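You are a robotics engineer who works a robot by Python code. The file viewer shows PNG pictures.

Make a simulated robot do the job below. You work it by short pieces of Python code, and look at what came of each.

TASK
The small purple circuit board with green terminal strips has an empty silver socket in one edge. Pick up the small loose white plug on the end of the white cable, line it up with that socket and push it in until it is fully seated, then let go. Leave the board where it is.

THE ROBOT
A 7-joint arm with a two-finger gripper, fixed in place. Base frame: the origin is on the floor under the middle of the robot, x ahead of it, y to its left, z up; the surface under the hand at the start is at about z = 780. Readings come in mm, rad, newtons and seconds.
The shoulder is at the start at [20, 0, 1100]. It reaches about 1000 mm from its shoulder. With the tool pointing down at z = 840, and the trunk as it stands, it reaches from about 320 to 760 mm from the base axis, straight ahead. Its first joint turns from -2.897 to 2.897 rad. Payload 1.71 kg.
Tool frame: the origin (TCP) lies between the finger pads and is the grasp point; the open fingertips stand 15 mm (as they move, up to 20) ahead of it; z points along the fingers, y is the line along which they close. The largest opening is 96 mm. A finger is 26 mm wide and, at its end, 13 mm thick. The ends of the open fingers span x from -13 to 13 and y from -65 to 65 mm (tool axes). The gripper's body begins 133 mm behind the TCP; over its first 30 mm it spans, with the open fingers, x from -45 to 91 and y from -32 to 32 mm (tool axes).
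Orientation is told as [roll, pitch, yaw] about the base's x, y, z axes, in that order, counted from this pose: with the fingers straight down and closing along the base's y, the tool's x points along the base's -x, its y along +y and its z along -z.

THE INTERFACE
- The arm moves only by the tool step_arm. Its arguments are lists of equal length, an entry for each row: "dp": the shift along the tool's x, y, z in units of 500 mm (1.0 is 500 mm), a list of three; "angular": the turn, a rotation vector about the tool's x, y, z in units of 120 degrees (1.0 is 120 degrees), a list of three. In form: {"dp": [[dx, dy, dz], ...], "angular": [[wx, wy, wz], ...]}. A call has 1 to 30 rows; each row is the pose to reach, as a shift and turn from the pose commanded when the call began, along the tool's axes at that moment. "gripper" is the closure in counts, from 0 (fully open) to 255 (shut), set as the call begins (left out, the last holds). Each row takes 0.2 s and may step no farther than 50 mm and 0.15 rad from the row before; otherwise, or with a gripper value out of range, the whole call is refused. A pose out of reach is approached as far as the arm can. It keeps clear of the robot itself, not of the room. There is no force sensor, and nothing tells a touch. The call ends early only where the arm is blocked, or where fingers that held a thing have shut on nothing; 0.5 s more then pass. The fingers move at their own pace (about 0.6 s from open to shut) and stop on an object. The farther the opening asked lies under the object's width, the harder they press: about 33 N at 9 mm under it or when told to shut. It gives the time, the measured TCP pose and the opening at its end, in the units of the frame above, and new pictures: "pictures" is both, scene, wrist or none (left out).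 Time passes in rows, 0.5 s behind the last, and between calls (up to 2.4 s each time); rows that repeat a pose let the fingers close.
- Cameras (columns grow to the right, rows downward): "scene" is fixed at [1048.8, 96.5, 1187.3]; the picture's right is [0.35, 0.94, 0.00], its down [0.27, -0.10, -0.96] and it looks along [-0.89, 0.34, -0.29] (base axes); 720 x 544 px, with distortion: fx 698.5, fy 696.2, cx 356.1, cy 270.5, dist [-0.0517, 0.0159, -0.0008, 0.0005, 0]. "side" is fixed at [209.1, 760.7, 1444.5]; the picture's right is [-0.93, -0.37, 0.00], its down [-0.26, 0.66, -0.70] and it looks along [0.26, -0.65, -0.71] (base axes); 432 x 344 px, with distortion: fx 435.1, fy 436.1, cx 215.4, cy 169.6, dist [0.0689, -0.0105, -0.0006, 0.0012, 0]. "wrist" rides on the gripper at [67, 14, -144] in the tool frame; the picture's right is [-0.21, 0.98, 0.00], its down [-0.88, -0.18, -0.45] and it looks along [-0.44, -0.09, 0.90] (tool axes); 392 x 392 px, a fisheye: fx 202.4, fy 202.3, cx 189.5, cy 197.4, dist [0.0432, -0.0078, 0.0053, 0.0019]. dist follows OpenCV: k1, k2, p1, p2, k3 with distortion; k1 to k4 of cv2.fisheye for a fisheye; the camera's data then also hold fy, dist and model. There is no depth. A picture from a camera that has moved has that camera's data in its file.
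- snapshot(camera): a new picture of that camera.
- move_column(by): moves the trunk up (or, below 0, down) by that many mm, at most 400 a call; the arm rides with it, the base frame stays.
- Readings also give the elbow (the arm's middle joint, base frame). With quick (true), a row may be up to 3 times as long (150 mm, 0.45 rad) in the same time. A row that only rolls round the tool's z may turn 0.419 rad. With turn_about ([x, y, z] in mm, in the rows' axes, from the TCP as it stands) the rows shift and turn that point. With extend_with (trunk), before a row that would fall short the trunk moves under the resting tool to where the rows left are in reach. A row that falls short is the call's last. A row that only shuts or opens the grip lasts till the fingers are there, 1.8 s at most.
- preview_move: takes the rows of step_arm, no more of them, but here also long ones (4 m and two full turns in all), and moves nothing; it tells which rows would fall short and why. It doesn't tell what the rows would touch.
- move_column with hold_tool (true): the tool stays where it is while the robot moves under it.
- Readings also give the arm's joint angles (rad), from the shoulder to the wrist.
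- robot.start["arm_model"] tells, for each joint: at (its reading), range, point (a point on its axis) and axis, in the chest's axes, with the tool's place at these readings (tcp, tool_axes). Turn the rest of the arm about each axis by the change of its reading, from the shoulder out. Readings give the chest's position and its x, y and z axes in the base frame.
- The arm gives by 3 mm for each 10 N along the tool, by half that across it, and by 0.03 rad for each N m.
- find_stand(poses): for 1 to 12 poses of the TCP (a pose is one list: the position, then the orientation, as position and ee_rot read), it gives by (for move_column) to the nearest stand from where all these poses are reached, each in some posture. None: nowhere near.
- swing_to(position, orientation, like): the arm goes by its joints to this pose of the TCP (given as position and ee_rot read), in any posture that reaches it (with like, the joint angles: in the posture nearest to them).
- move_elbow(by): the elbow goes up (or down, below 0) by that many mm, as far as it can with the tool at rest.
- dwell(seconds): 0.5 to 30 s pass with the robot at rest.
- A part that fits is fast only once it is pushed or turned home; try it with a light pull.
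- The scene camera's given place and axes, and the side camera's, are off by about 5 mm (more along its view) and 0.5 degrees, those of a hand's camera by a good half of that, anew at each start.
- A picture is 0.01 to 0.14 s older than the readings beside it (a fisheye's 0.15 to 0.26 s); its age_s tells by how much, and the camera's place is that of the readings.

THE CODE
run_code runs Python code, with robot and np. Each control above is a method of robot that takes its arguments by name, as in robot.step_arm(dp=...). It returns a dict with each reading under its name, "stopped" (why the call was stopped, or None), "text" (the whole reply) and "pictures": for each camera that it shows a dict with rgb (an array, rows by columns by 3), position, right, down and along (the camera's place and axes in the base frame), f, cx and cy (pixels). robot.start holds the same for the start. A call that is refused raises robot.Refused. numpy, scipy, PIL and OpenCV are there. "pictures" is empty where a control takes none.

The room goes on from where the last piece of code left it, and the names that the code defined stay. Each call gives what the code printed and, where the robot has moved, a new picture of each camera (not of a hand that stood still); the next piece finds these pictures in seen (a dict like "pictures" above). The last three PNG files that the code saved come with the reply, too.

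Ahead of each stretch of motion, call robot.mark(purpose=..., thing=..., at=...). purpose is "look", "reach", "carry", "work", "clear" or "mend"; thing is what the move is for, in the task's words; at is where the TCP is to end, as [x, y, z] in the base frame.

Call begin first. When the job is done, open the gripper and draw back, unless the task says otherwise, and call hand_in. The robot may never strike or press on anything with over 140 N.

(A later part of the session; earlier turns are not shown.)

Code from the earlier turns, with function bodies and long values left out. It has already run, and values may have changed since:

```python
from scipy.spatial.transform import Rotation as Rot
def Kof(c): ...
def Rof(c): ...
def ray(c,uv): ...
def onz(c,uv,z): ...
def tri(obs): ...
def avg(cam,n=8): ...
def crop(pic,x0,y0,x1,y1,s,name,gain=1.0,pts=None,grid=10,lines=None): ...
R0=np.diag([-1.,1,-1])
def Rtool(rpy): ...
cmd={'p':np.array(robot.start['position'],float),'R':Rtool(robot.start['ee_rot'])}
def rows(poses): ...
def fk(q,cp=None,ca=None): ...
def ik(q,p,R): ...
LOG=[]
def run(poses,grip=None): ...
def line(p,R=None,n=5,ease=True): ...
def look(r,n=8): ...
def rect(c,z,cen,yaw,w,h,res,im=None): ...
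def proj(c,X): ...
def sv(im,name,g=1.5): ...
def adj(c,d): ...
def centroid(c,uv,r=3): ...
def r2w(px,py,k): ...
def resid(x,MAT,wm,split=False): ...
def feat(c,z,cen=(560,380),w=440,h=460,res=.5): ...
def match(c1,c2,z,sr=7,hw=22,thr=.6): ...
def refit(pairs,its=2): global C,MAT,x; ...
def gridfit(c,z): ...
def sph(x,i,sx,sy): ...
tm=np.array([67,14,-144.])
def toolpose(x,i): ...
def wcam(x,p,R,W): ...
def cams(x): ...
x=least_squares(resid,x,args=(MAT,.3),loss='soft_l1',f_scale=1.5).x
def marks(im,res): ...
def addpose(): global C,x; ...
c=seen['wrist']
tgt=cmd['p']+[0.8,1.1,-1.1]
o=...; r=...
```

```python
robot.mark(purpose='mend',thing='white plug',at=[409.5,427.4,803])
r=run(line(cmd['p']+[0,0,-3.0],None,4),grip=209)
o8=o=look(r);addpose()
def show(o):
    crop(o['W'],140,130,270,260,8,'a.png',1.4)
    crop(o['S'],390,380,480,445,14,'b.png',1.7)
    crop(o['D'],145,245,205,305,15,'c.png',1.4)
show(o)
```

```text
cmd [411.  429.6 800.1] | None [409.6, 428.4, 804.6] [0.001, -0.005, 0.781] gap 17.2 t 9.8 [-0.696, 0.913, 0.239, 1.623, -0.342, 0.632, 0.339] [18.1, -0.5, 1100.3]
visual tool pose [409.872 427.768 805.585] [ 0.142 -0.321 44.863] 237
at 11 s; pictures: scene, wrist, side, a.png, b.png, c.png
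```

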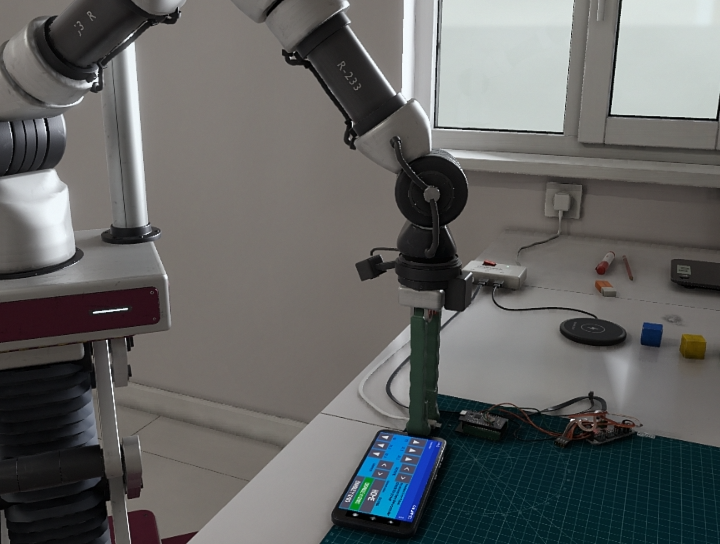

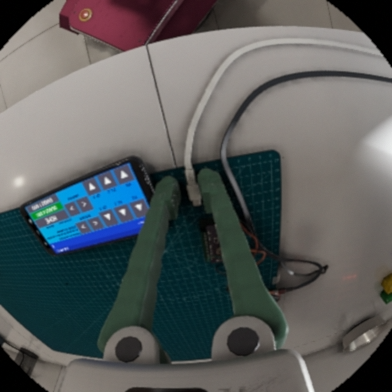

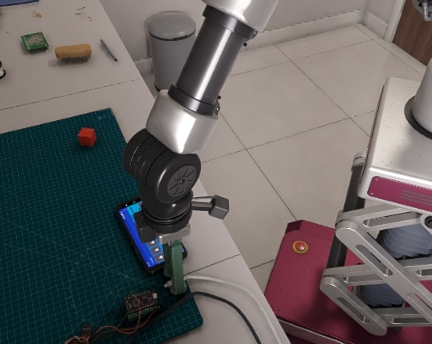

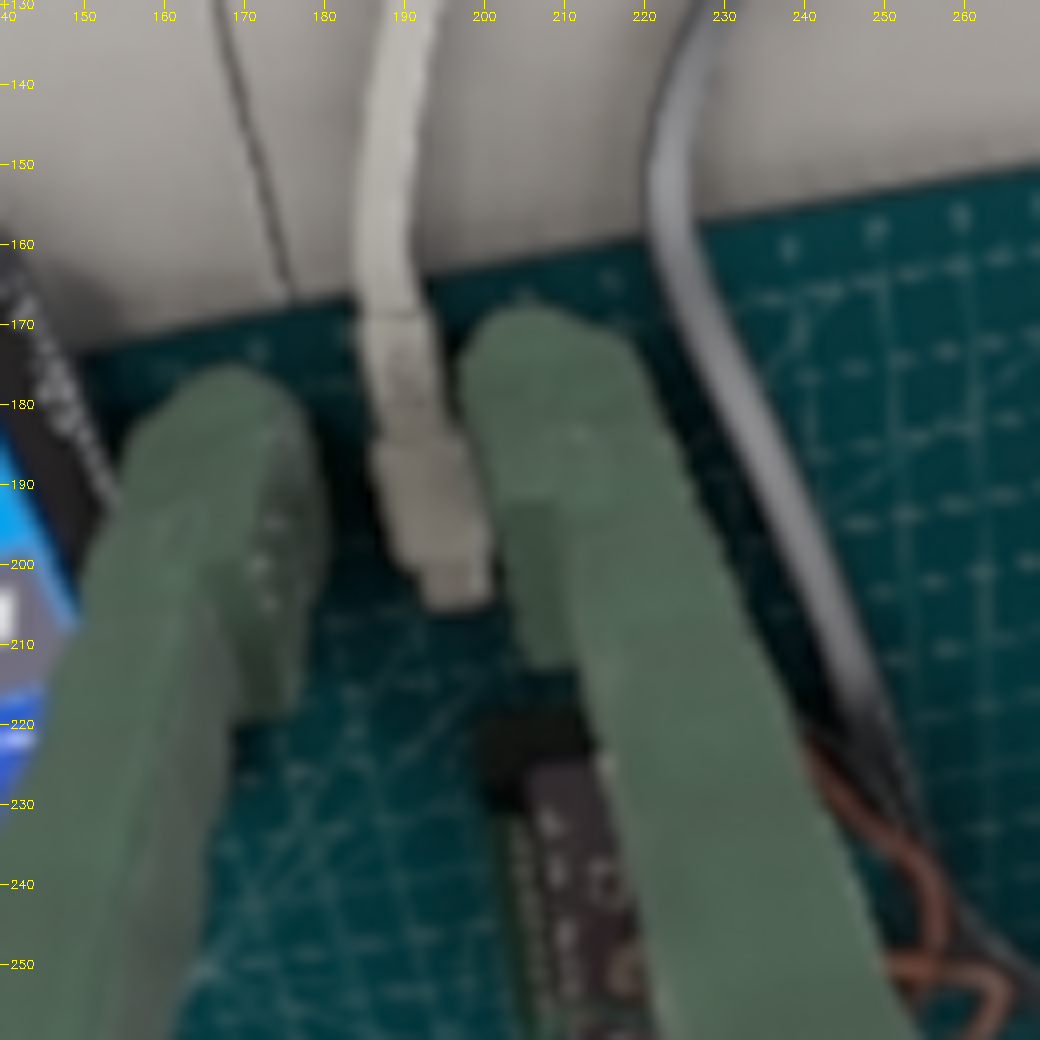

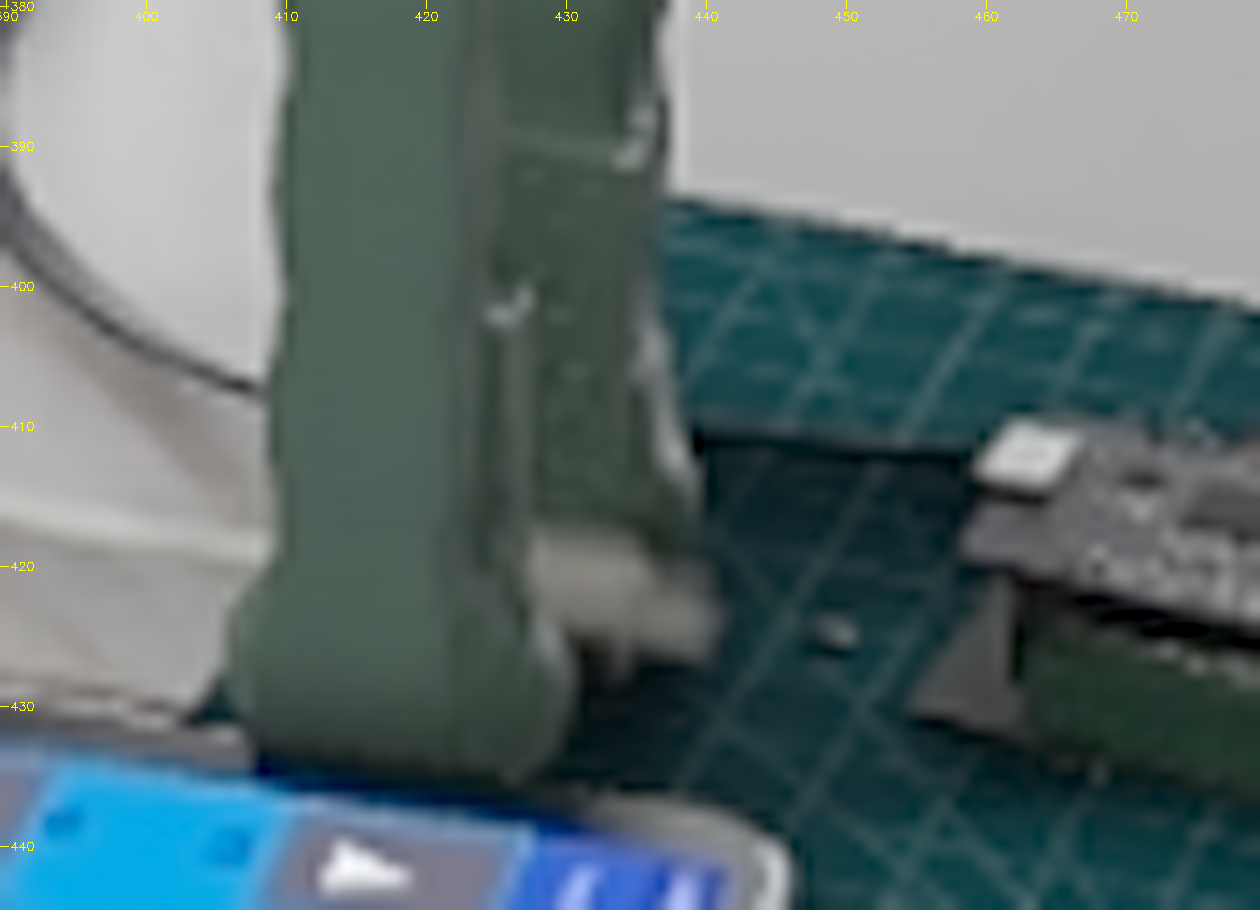

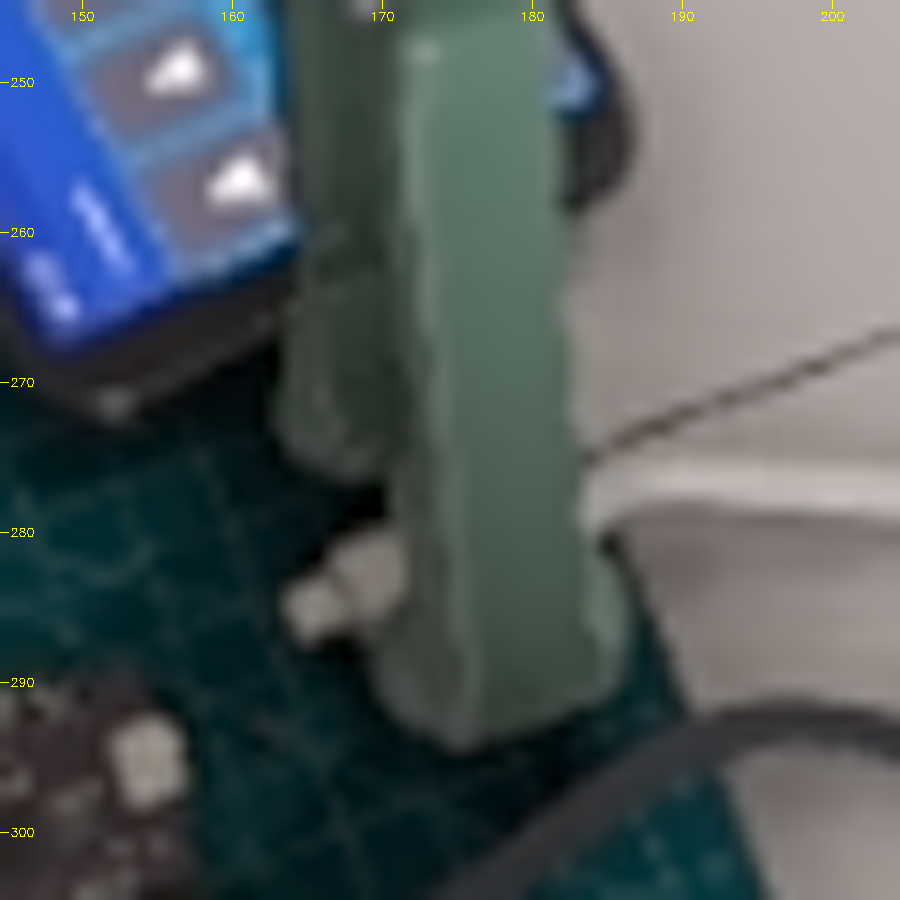

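```python
o9=o=look(r);addpose();show(o)
sv(np.vstack([marks(rect(o[k],789,(411,427.3),np.radians(45),70,26,.07)[0],.07) for k in ('Sc','Dc','Wc')]),'c.png',1.6)
```

```text
visual tool pose [409.878 427.773 805.57 ] [ 0.137 -0.32  44.862] 237
at 11 s; pictures: a.png, b.png, c.png
```

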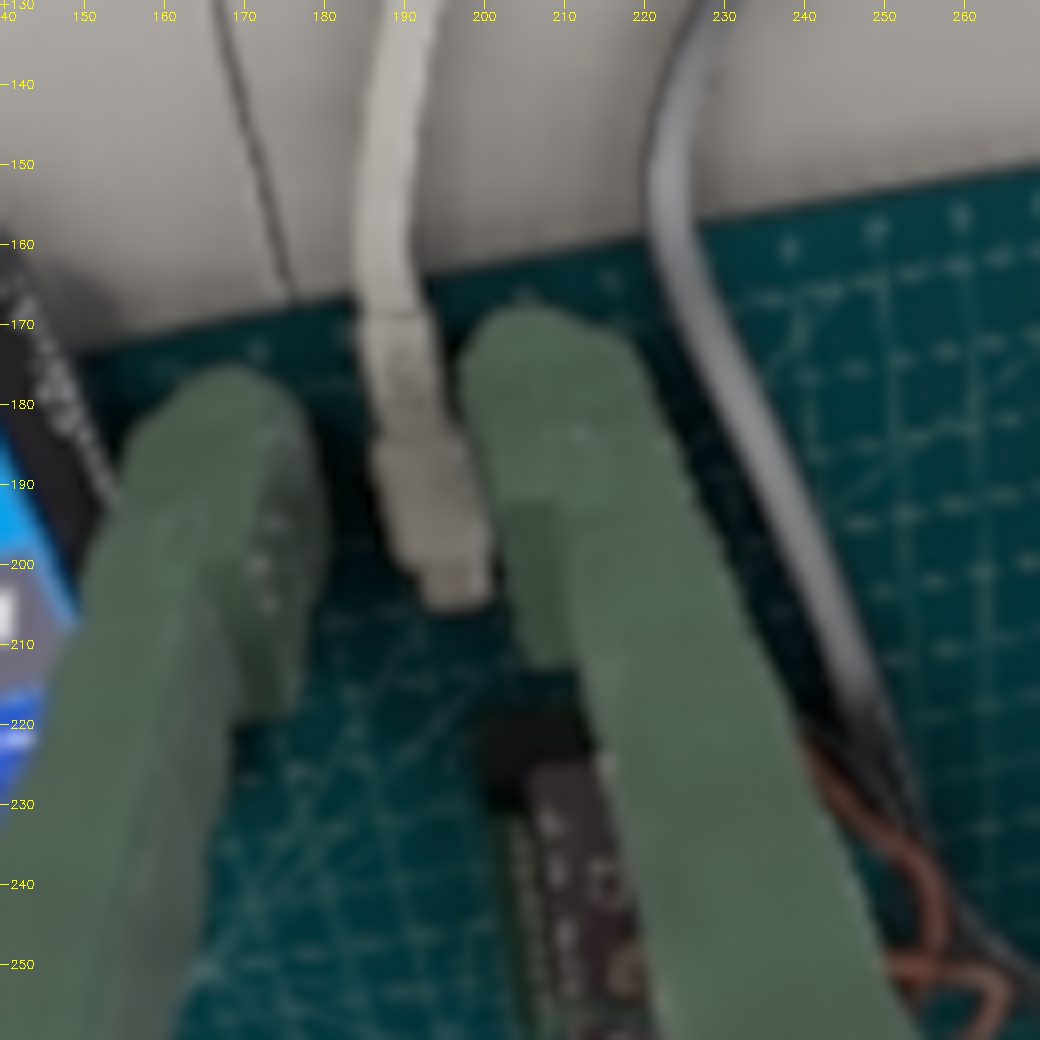

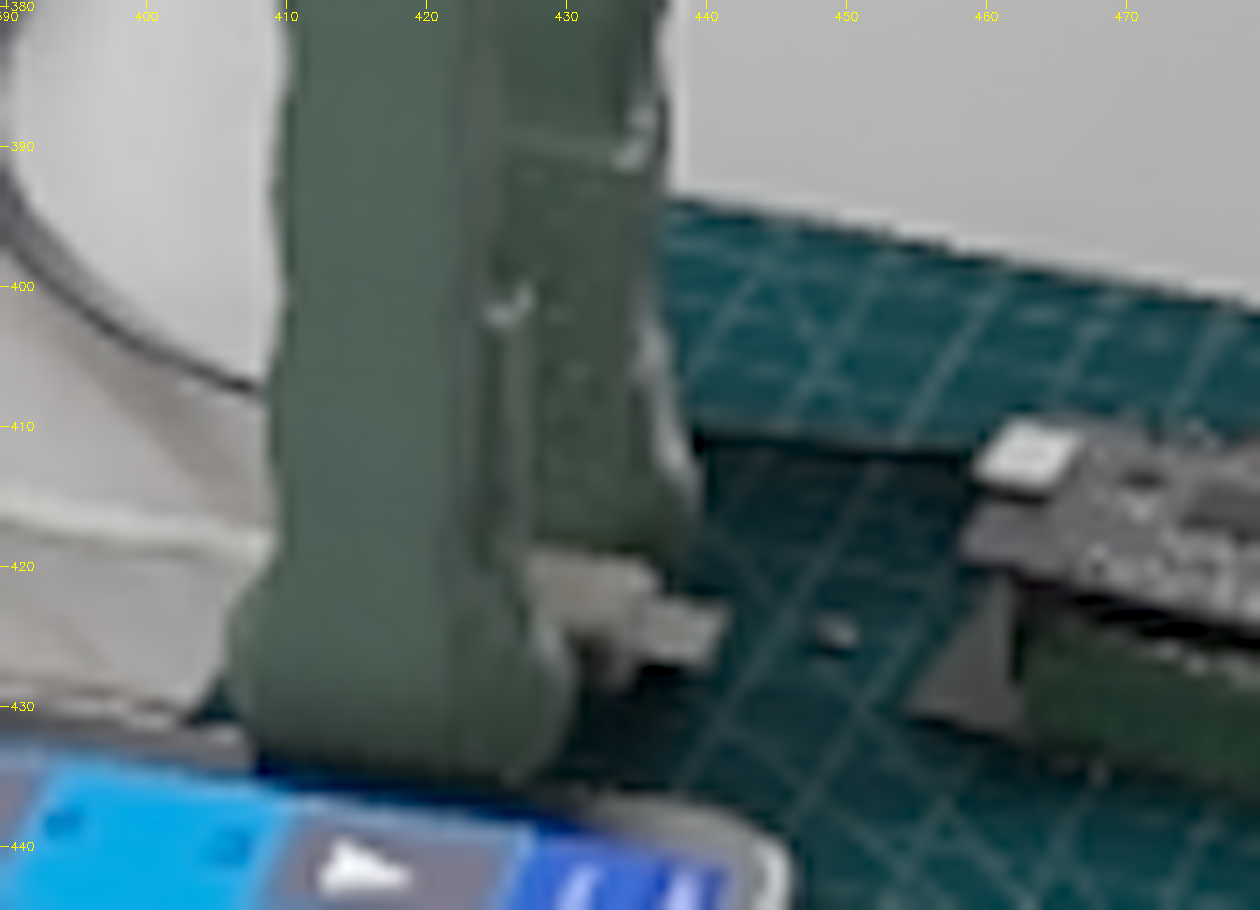

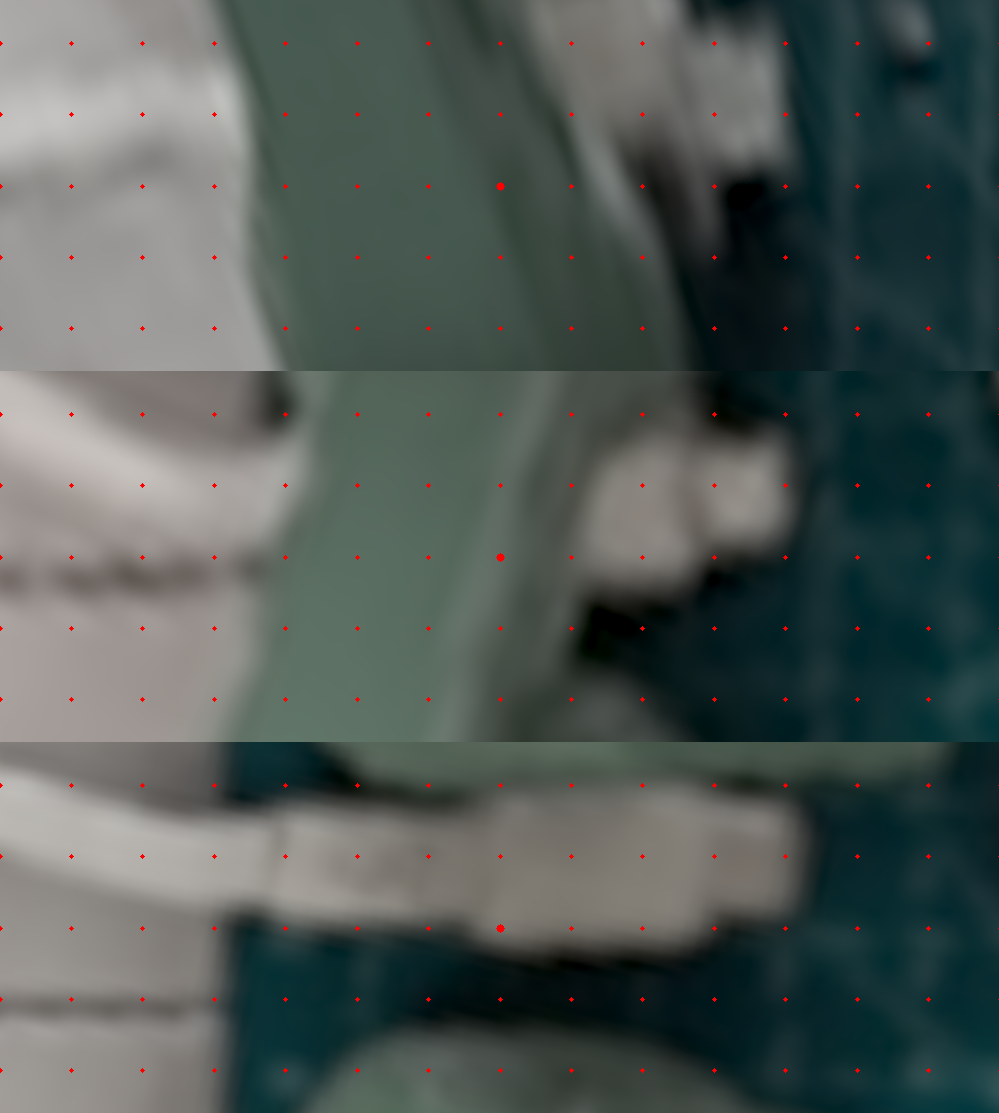

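```python
robot.mark(purpose='mend',thing='white plug',at=[409.6,431.8,805.5])
R=cmd['R']
r=run([([411,429.6,803.6],R),([410.95,431.6,804.2],R),([410.9,433.65,804.0],R),([410.9,433.65,802.2],R)])
o=look(r);addpose();show(o)
def top3(o,z,cen,yaw,name='c.png',w=70,h=26,res=.07,g=1.6):
    sv(np.vstack([marks(rect(o[k],z,cen,np.radians(yaw),w,h,res)[0],res) for k in ('Sc','Dc','Wc')]),name,g)
top3(o,789,o['pv'],45)
```

```text
cmd [410.9  433.65 802.2 ] | None [408.5, 429.2, 806.3] [-0.003, 0.001, 0.783] gap 16.6 t 12.2 [-0.703, 0.916, 0.237, 1.611, -0.34, 0.648, 0.34] [17.3, -0.1, 1100.9]
visual tool pose [409.265 428.993 805.638] [ 0.072 -0.097 44.861] 239
at 12 s; pictures: scene, wrist, side, a.png, b.png, c.png
```

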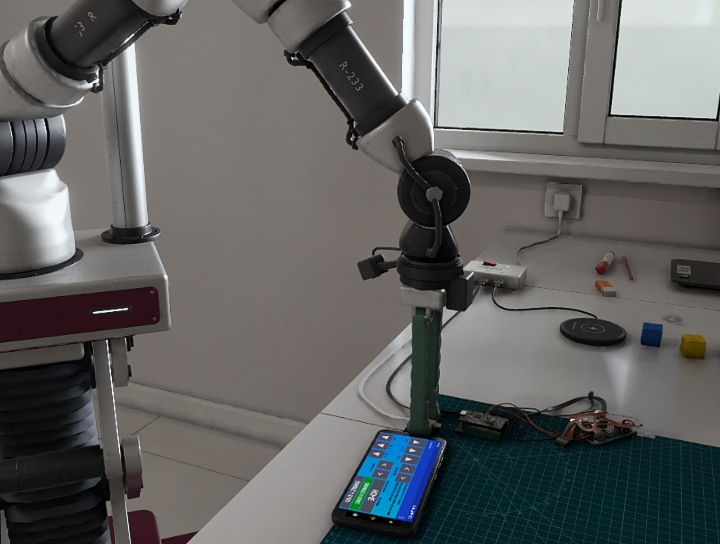

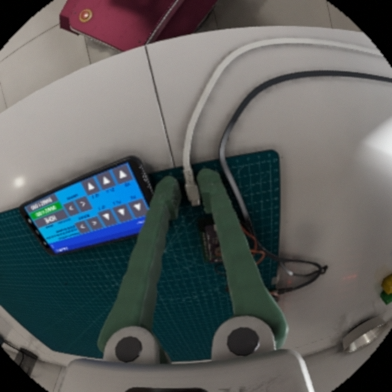

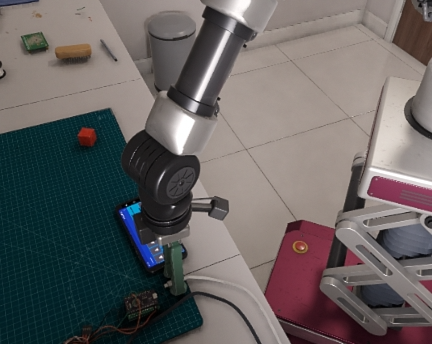

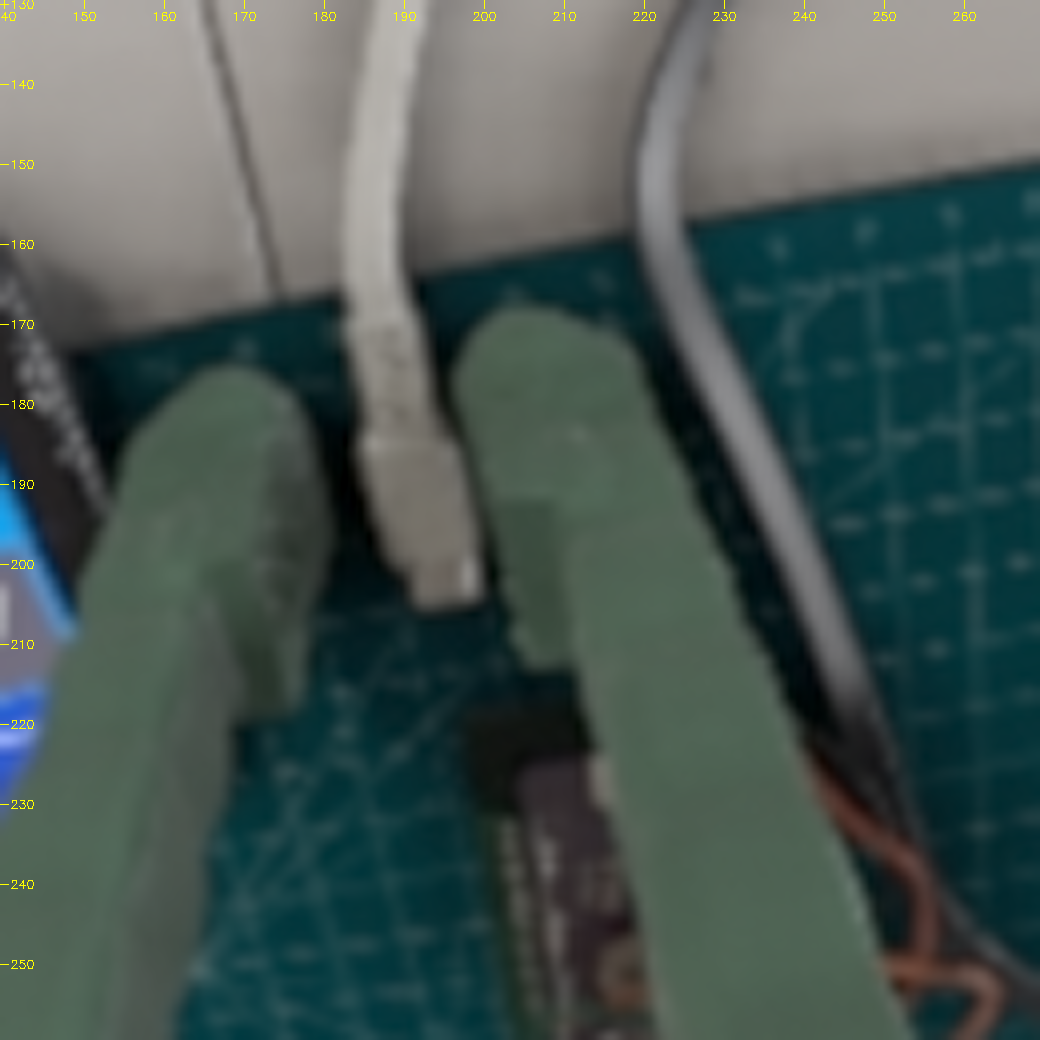

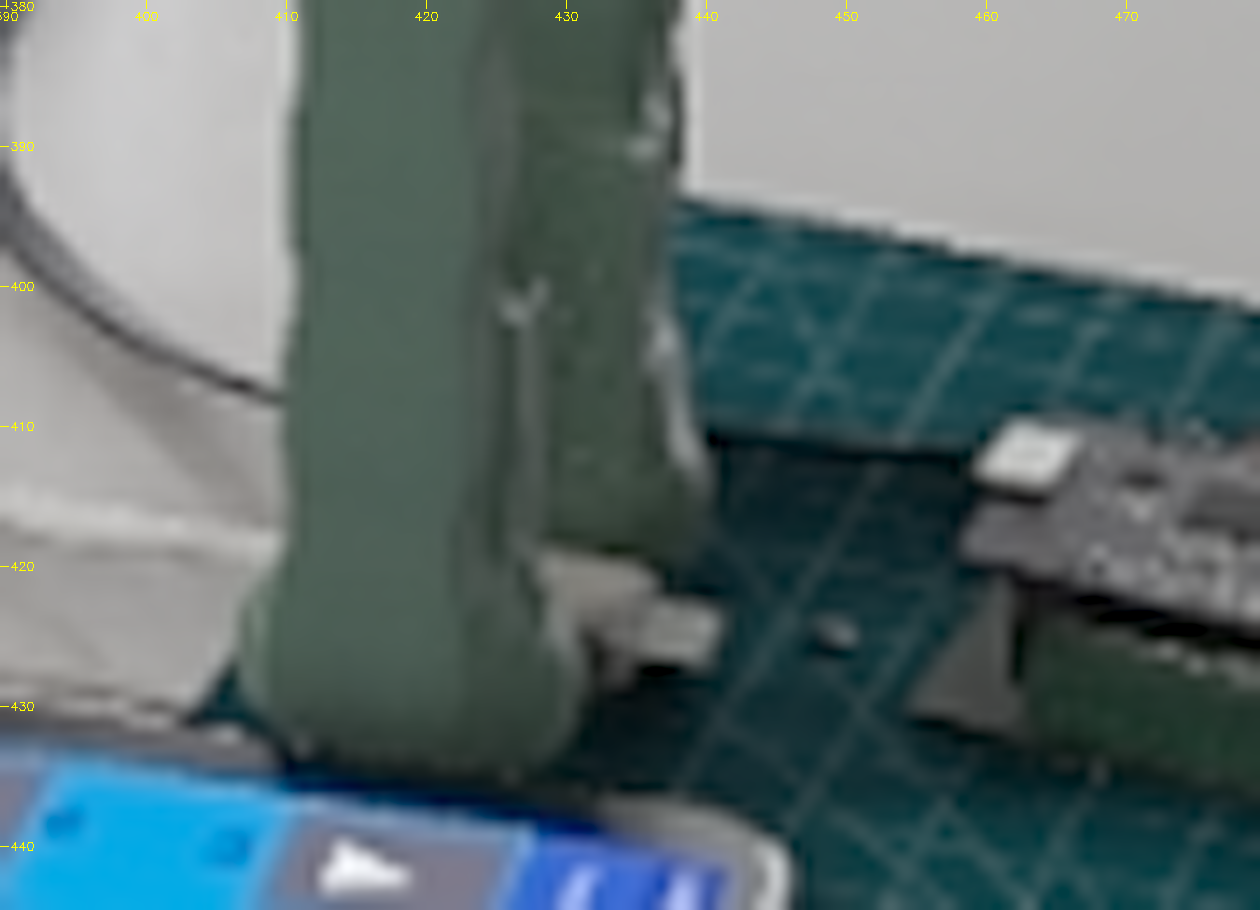

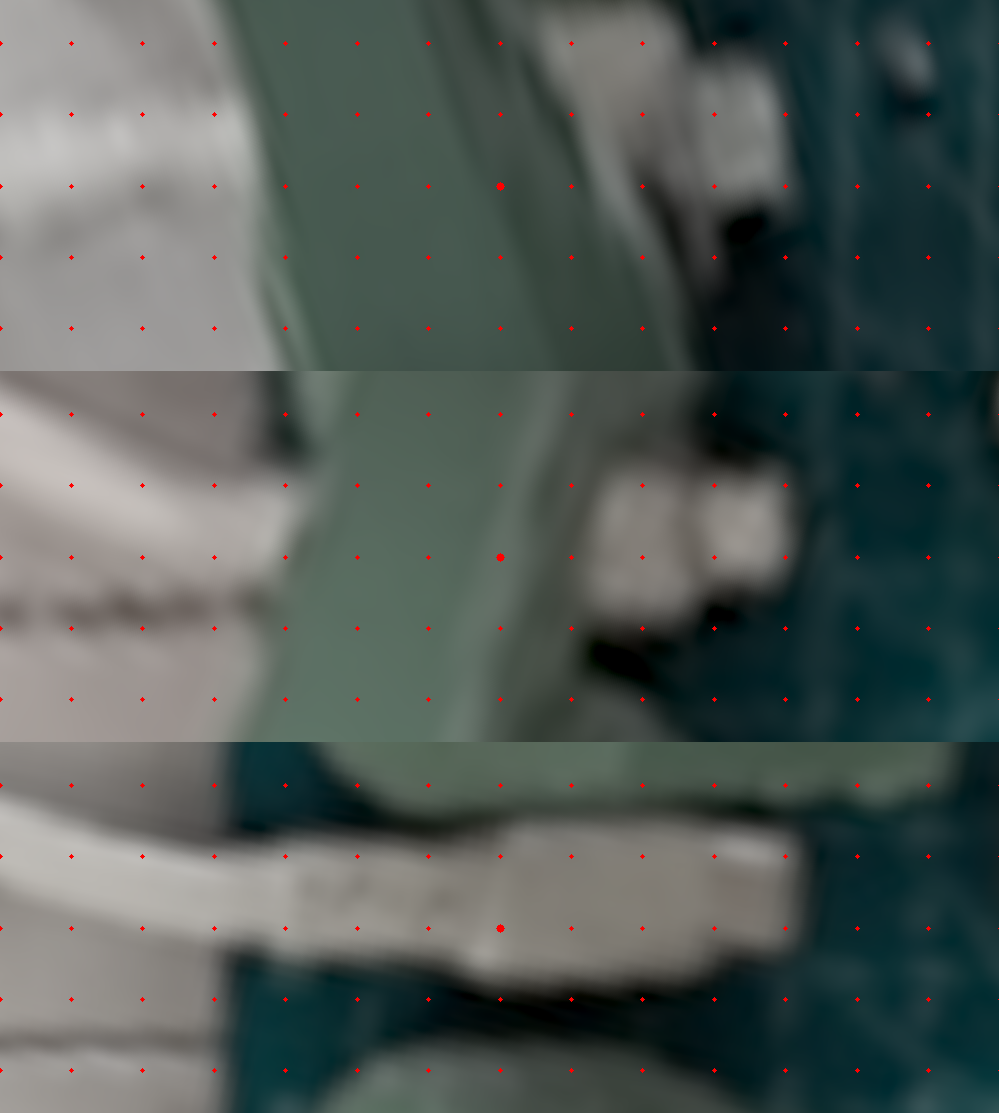

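```python
A0=np.array(robot.start['chest axes'])
for i,oo in enumerate(LOG):
    rr=oo['r'];ca=np.array(rr['chest axes'])
    p,R,_=fk(rr['joint angles']);p2,R2,_=fk(rr['joint angles'],rr['chest position'],ca)
    v=toolpose(x,i)[0];off=np.array([14,.7,-7.7])
    print(i,'vis-cmd',v-oo['cmd']['p'],'joints-cmd',p+off-oo['cmd']['p'],'chest part',p2-p,Rot.from_matrix(ca.T@A0).as_rotvec()*1e3,rr['trunk travel left (down, up)'])
```

```text
0 vis-cmd [-0.25  -0.45   0.085] joints-cmd [-4.343 -0.744  2.104] chest part [0. 0. 0.] [-0.  0.  0.] [-178.0, 207.0]
1 vis-cmd [-0.3   -0.443 -1.034] joints-cmd [-0.292 -0.767 -0.952] chest part [-0.018 -0.098 -0.041] [-0.102 -0.    -0.199] [-178.0, 207.0]
2 vis-cmd [-0.274 -0.018  0.646] joints-cmd [-0.371  0.571  0.797] chest part [ 0.145 -0.179 -0.081] [-0.103  0.1   -0.399] [-178.0, 207.0]
3 vis-cmd [-0.858 -1.694  2.564] joints-cmd [-0.332 -0.356  0.705] chest part [ 0.142 -0.037 -0.166] [-0.303  0.1   -0.397] [-178.0, 207.0]
4 vis-cmd [-0.848 -1.71   2.563] joints-cmd [-0.332 -0.356  0.705] chest part [ 0.142 -0.037 -0.166] [-0.303  0.1   -0.397] [-178.0, 207.0]
5 vis-cmd [-1.615 -2.696  2.339] joints-cmd [-0.524 -1.098  1.746] chest part [ 0.243 -0.181 -0.081] [-0.103  0.1   -0.399] [-178.0, 207.0]
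6 vis-cmd [-1.28  -1.849  2.389] joints-cmd [-0.942 -0.673  2.174] chest part [ 0.071 -0.297  0.086] [ 0.197  0.    -0.402] [-178.0, 207.0]
7 vis-cmd [-0.521 -0.349  6.269] joints-cmd [-0.224  0.372  6.831] chest part [-0.218 -0.443  0.425] [ 0.397 -0.4   -0.403] [-178.0, 207.0]
8 vis-cmd [-1.128 -1.832  5.485] joints-cmd [-0.181 -0.386  4.514] chest part [-0.188 -0.541  0.463] [ 0.397 -0.5   -0.403] [-178.0, 207.0]
9 vis-cmd [-1.122 -1.827  5.47 ] joints-cmd [-0.181 -0.386  4.514] chest part [-0.188 -0.541  0.463] [ 0.397 -0.5   -0.403] [-178.0, 207.0]
10 vis-cmd [-1.635 -4.657  3.438] joints-cmd [-0.604 -2.558  3.276] chest part [-0.973 -0.151  1.068] [ 0.496 -0.4   -0.504] [-178.0, 207.0]
at 12 s; pictures: none, as the robot has not moved
```

```python
robot.mark(purpose='mend',thing='white plug',at=[409.3,429,805.5])
r=run(line(cmd['p'],None,1),grip=237)
o=look(r);addpose();show(o)
top3(o,789,o['pv'],45)
```

```text
cmd [410.9  433.65 802.2 ] | None [407.2, 432.6, 806.8] [-0.003, 0.003, 0.783] gap 8.7 t 12.7 [-0.703, 0.916, 0.239, 1.607, -0.339, 0.651, 0.34] [17.2, -0.2, 1100.9]
visual tool pose [407.983 431.548 806.239] [-0.005  0.198 44.885] 239
at 13 s; pictures: scene, wrist, side, a.png, b.png, c.png
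```

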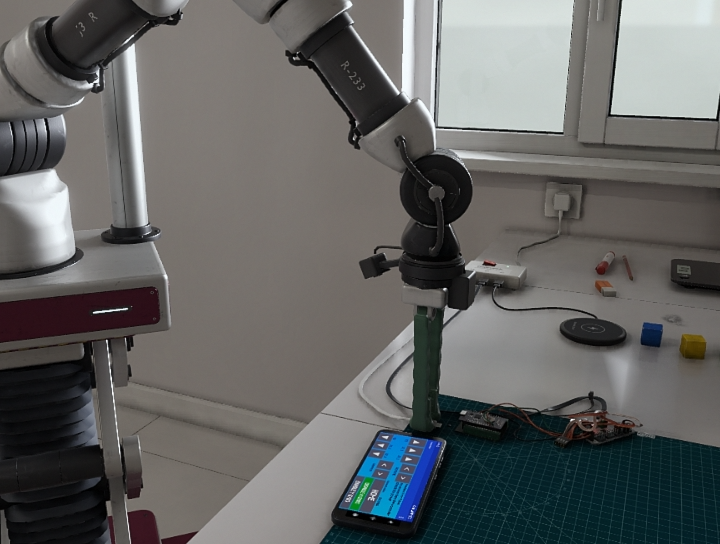

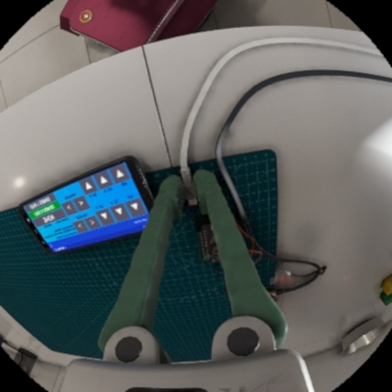

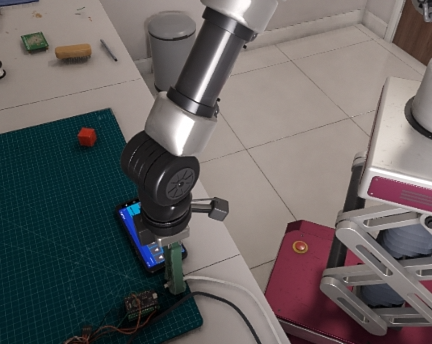

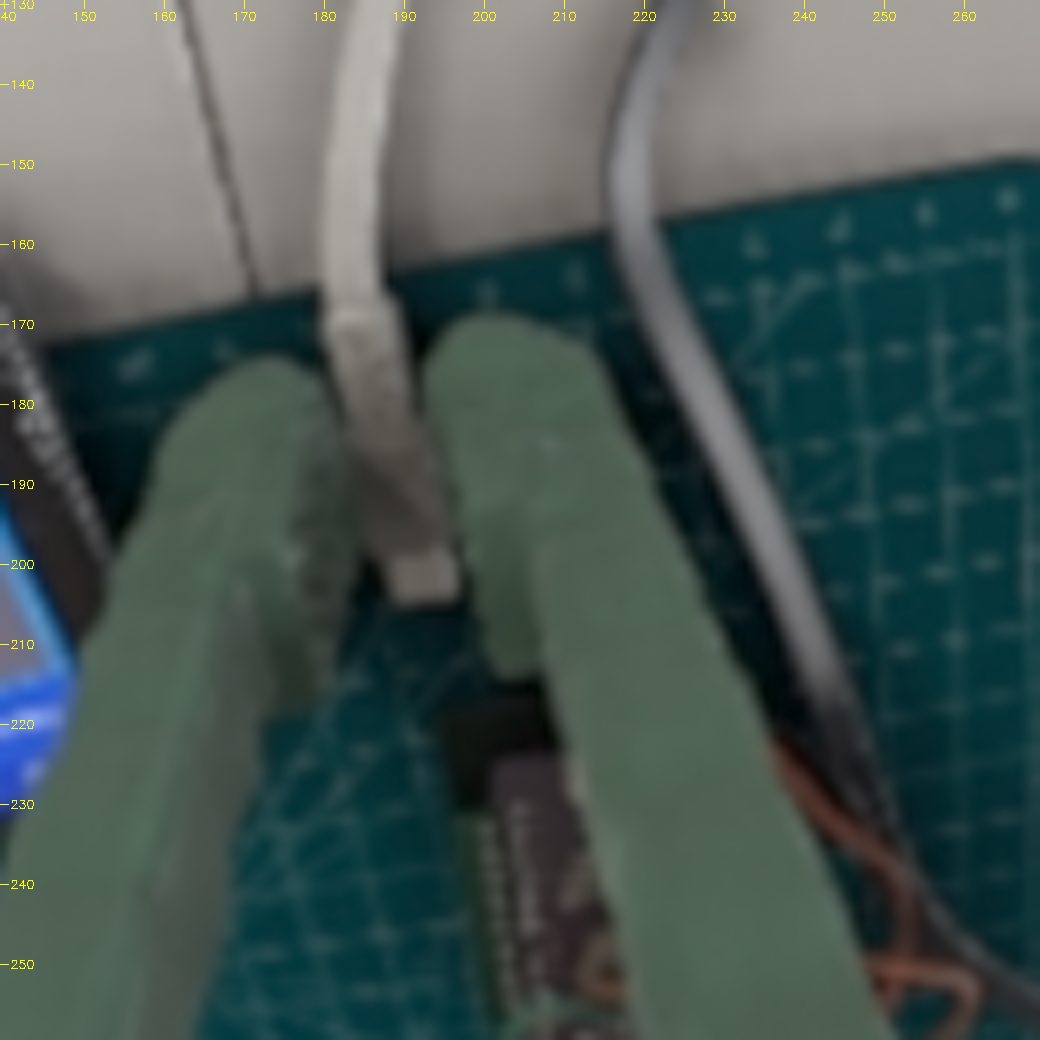

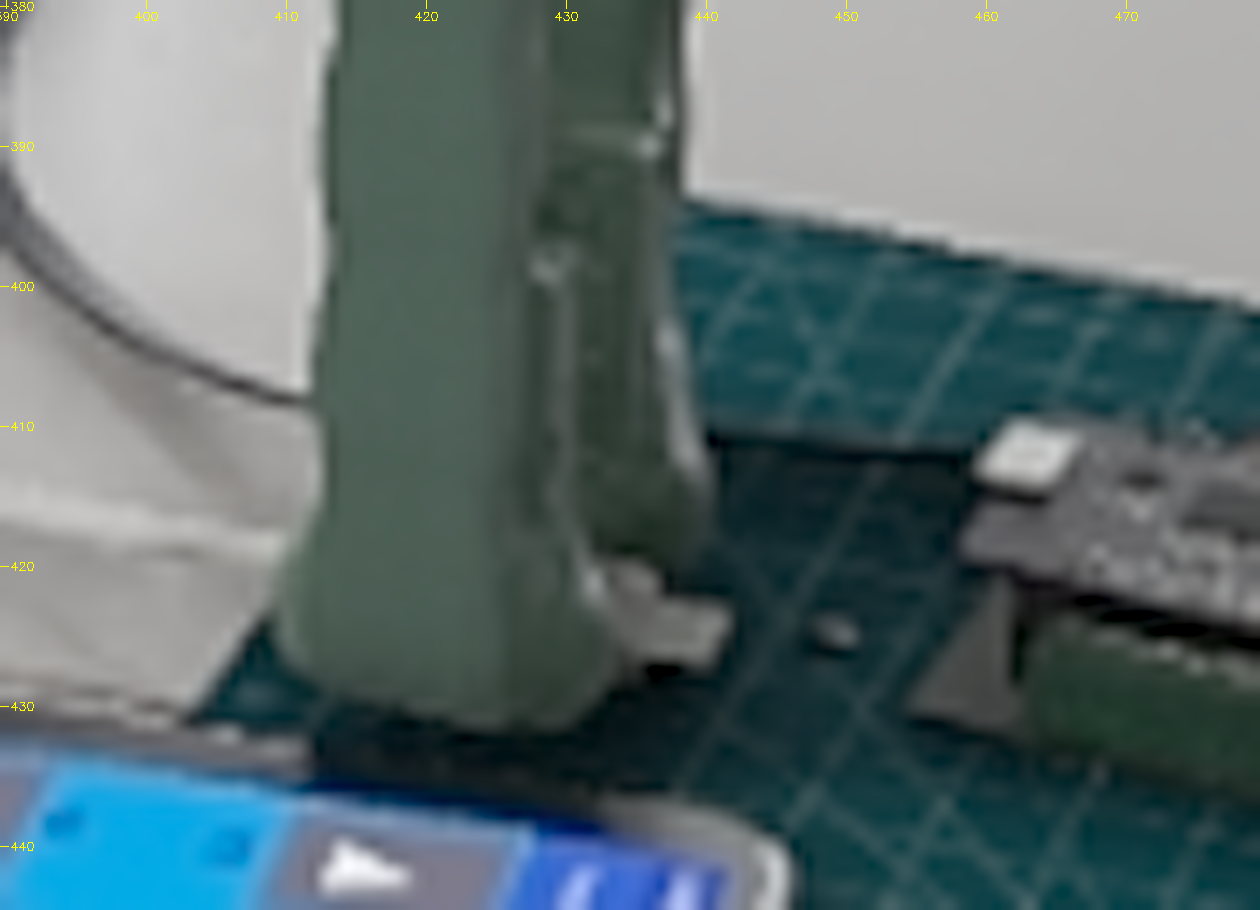

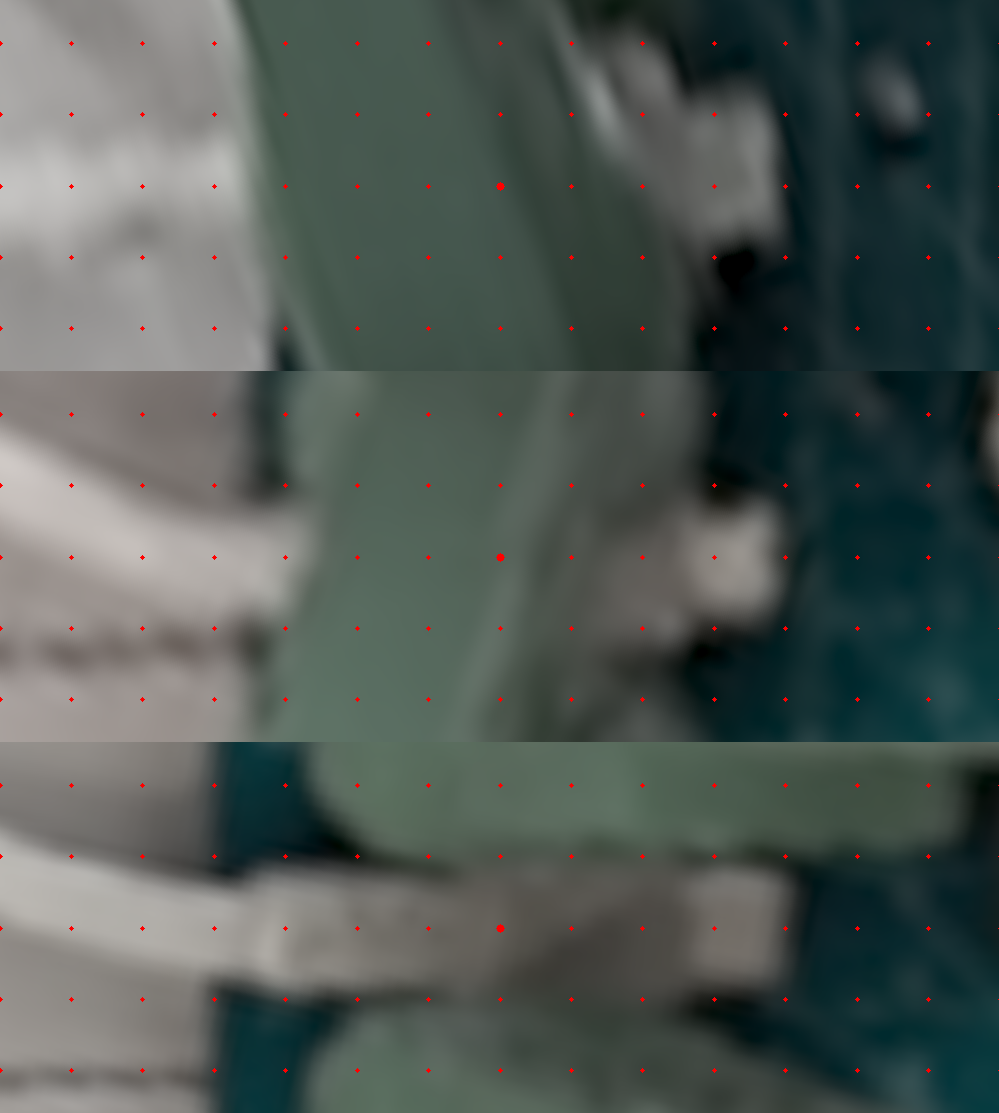

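```python
robot.mark(purpose='carry',thing='white plug',at=[408.5,432,817])
r=run(line([409,432.6,817],None,5))
o=look(r);addpose();show(o)
top3(o,o['pv'][2]-17.2,o['pv'],45)
```

```text
cmd [409.  432.6 817. ] | stopped in row 5: the held thing left the tool; the commanded pose is now the measured one [408.6, 430.5, 817.8] [0.0, 0.006, 0.782] gap 6.3 t 13.9 [-0.698, 0.895, 0.246, 1.613, -0.332, 0.668, 0.335] [17.7, 0.4, 1100.8]
visual tool pose [408.15  430.826 817.823] [ 0.067  0.267 44.774] 245
at 15 s; pictures: scene, wrist, side, a.png, b.png, c.png
```

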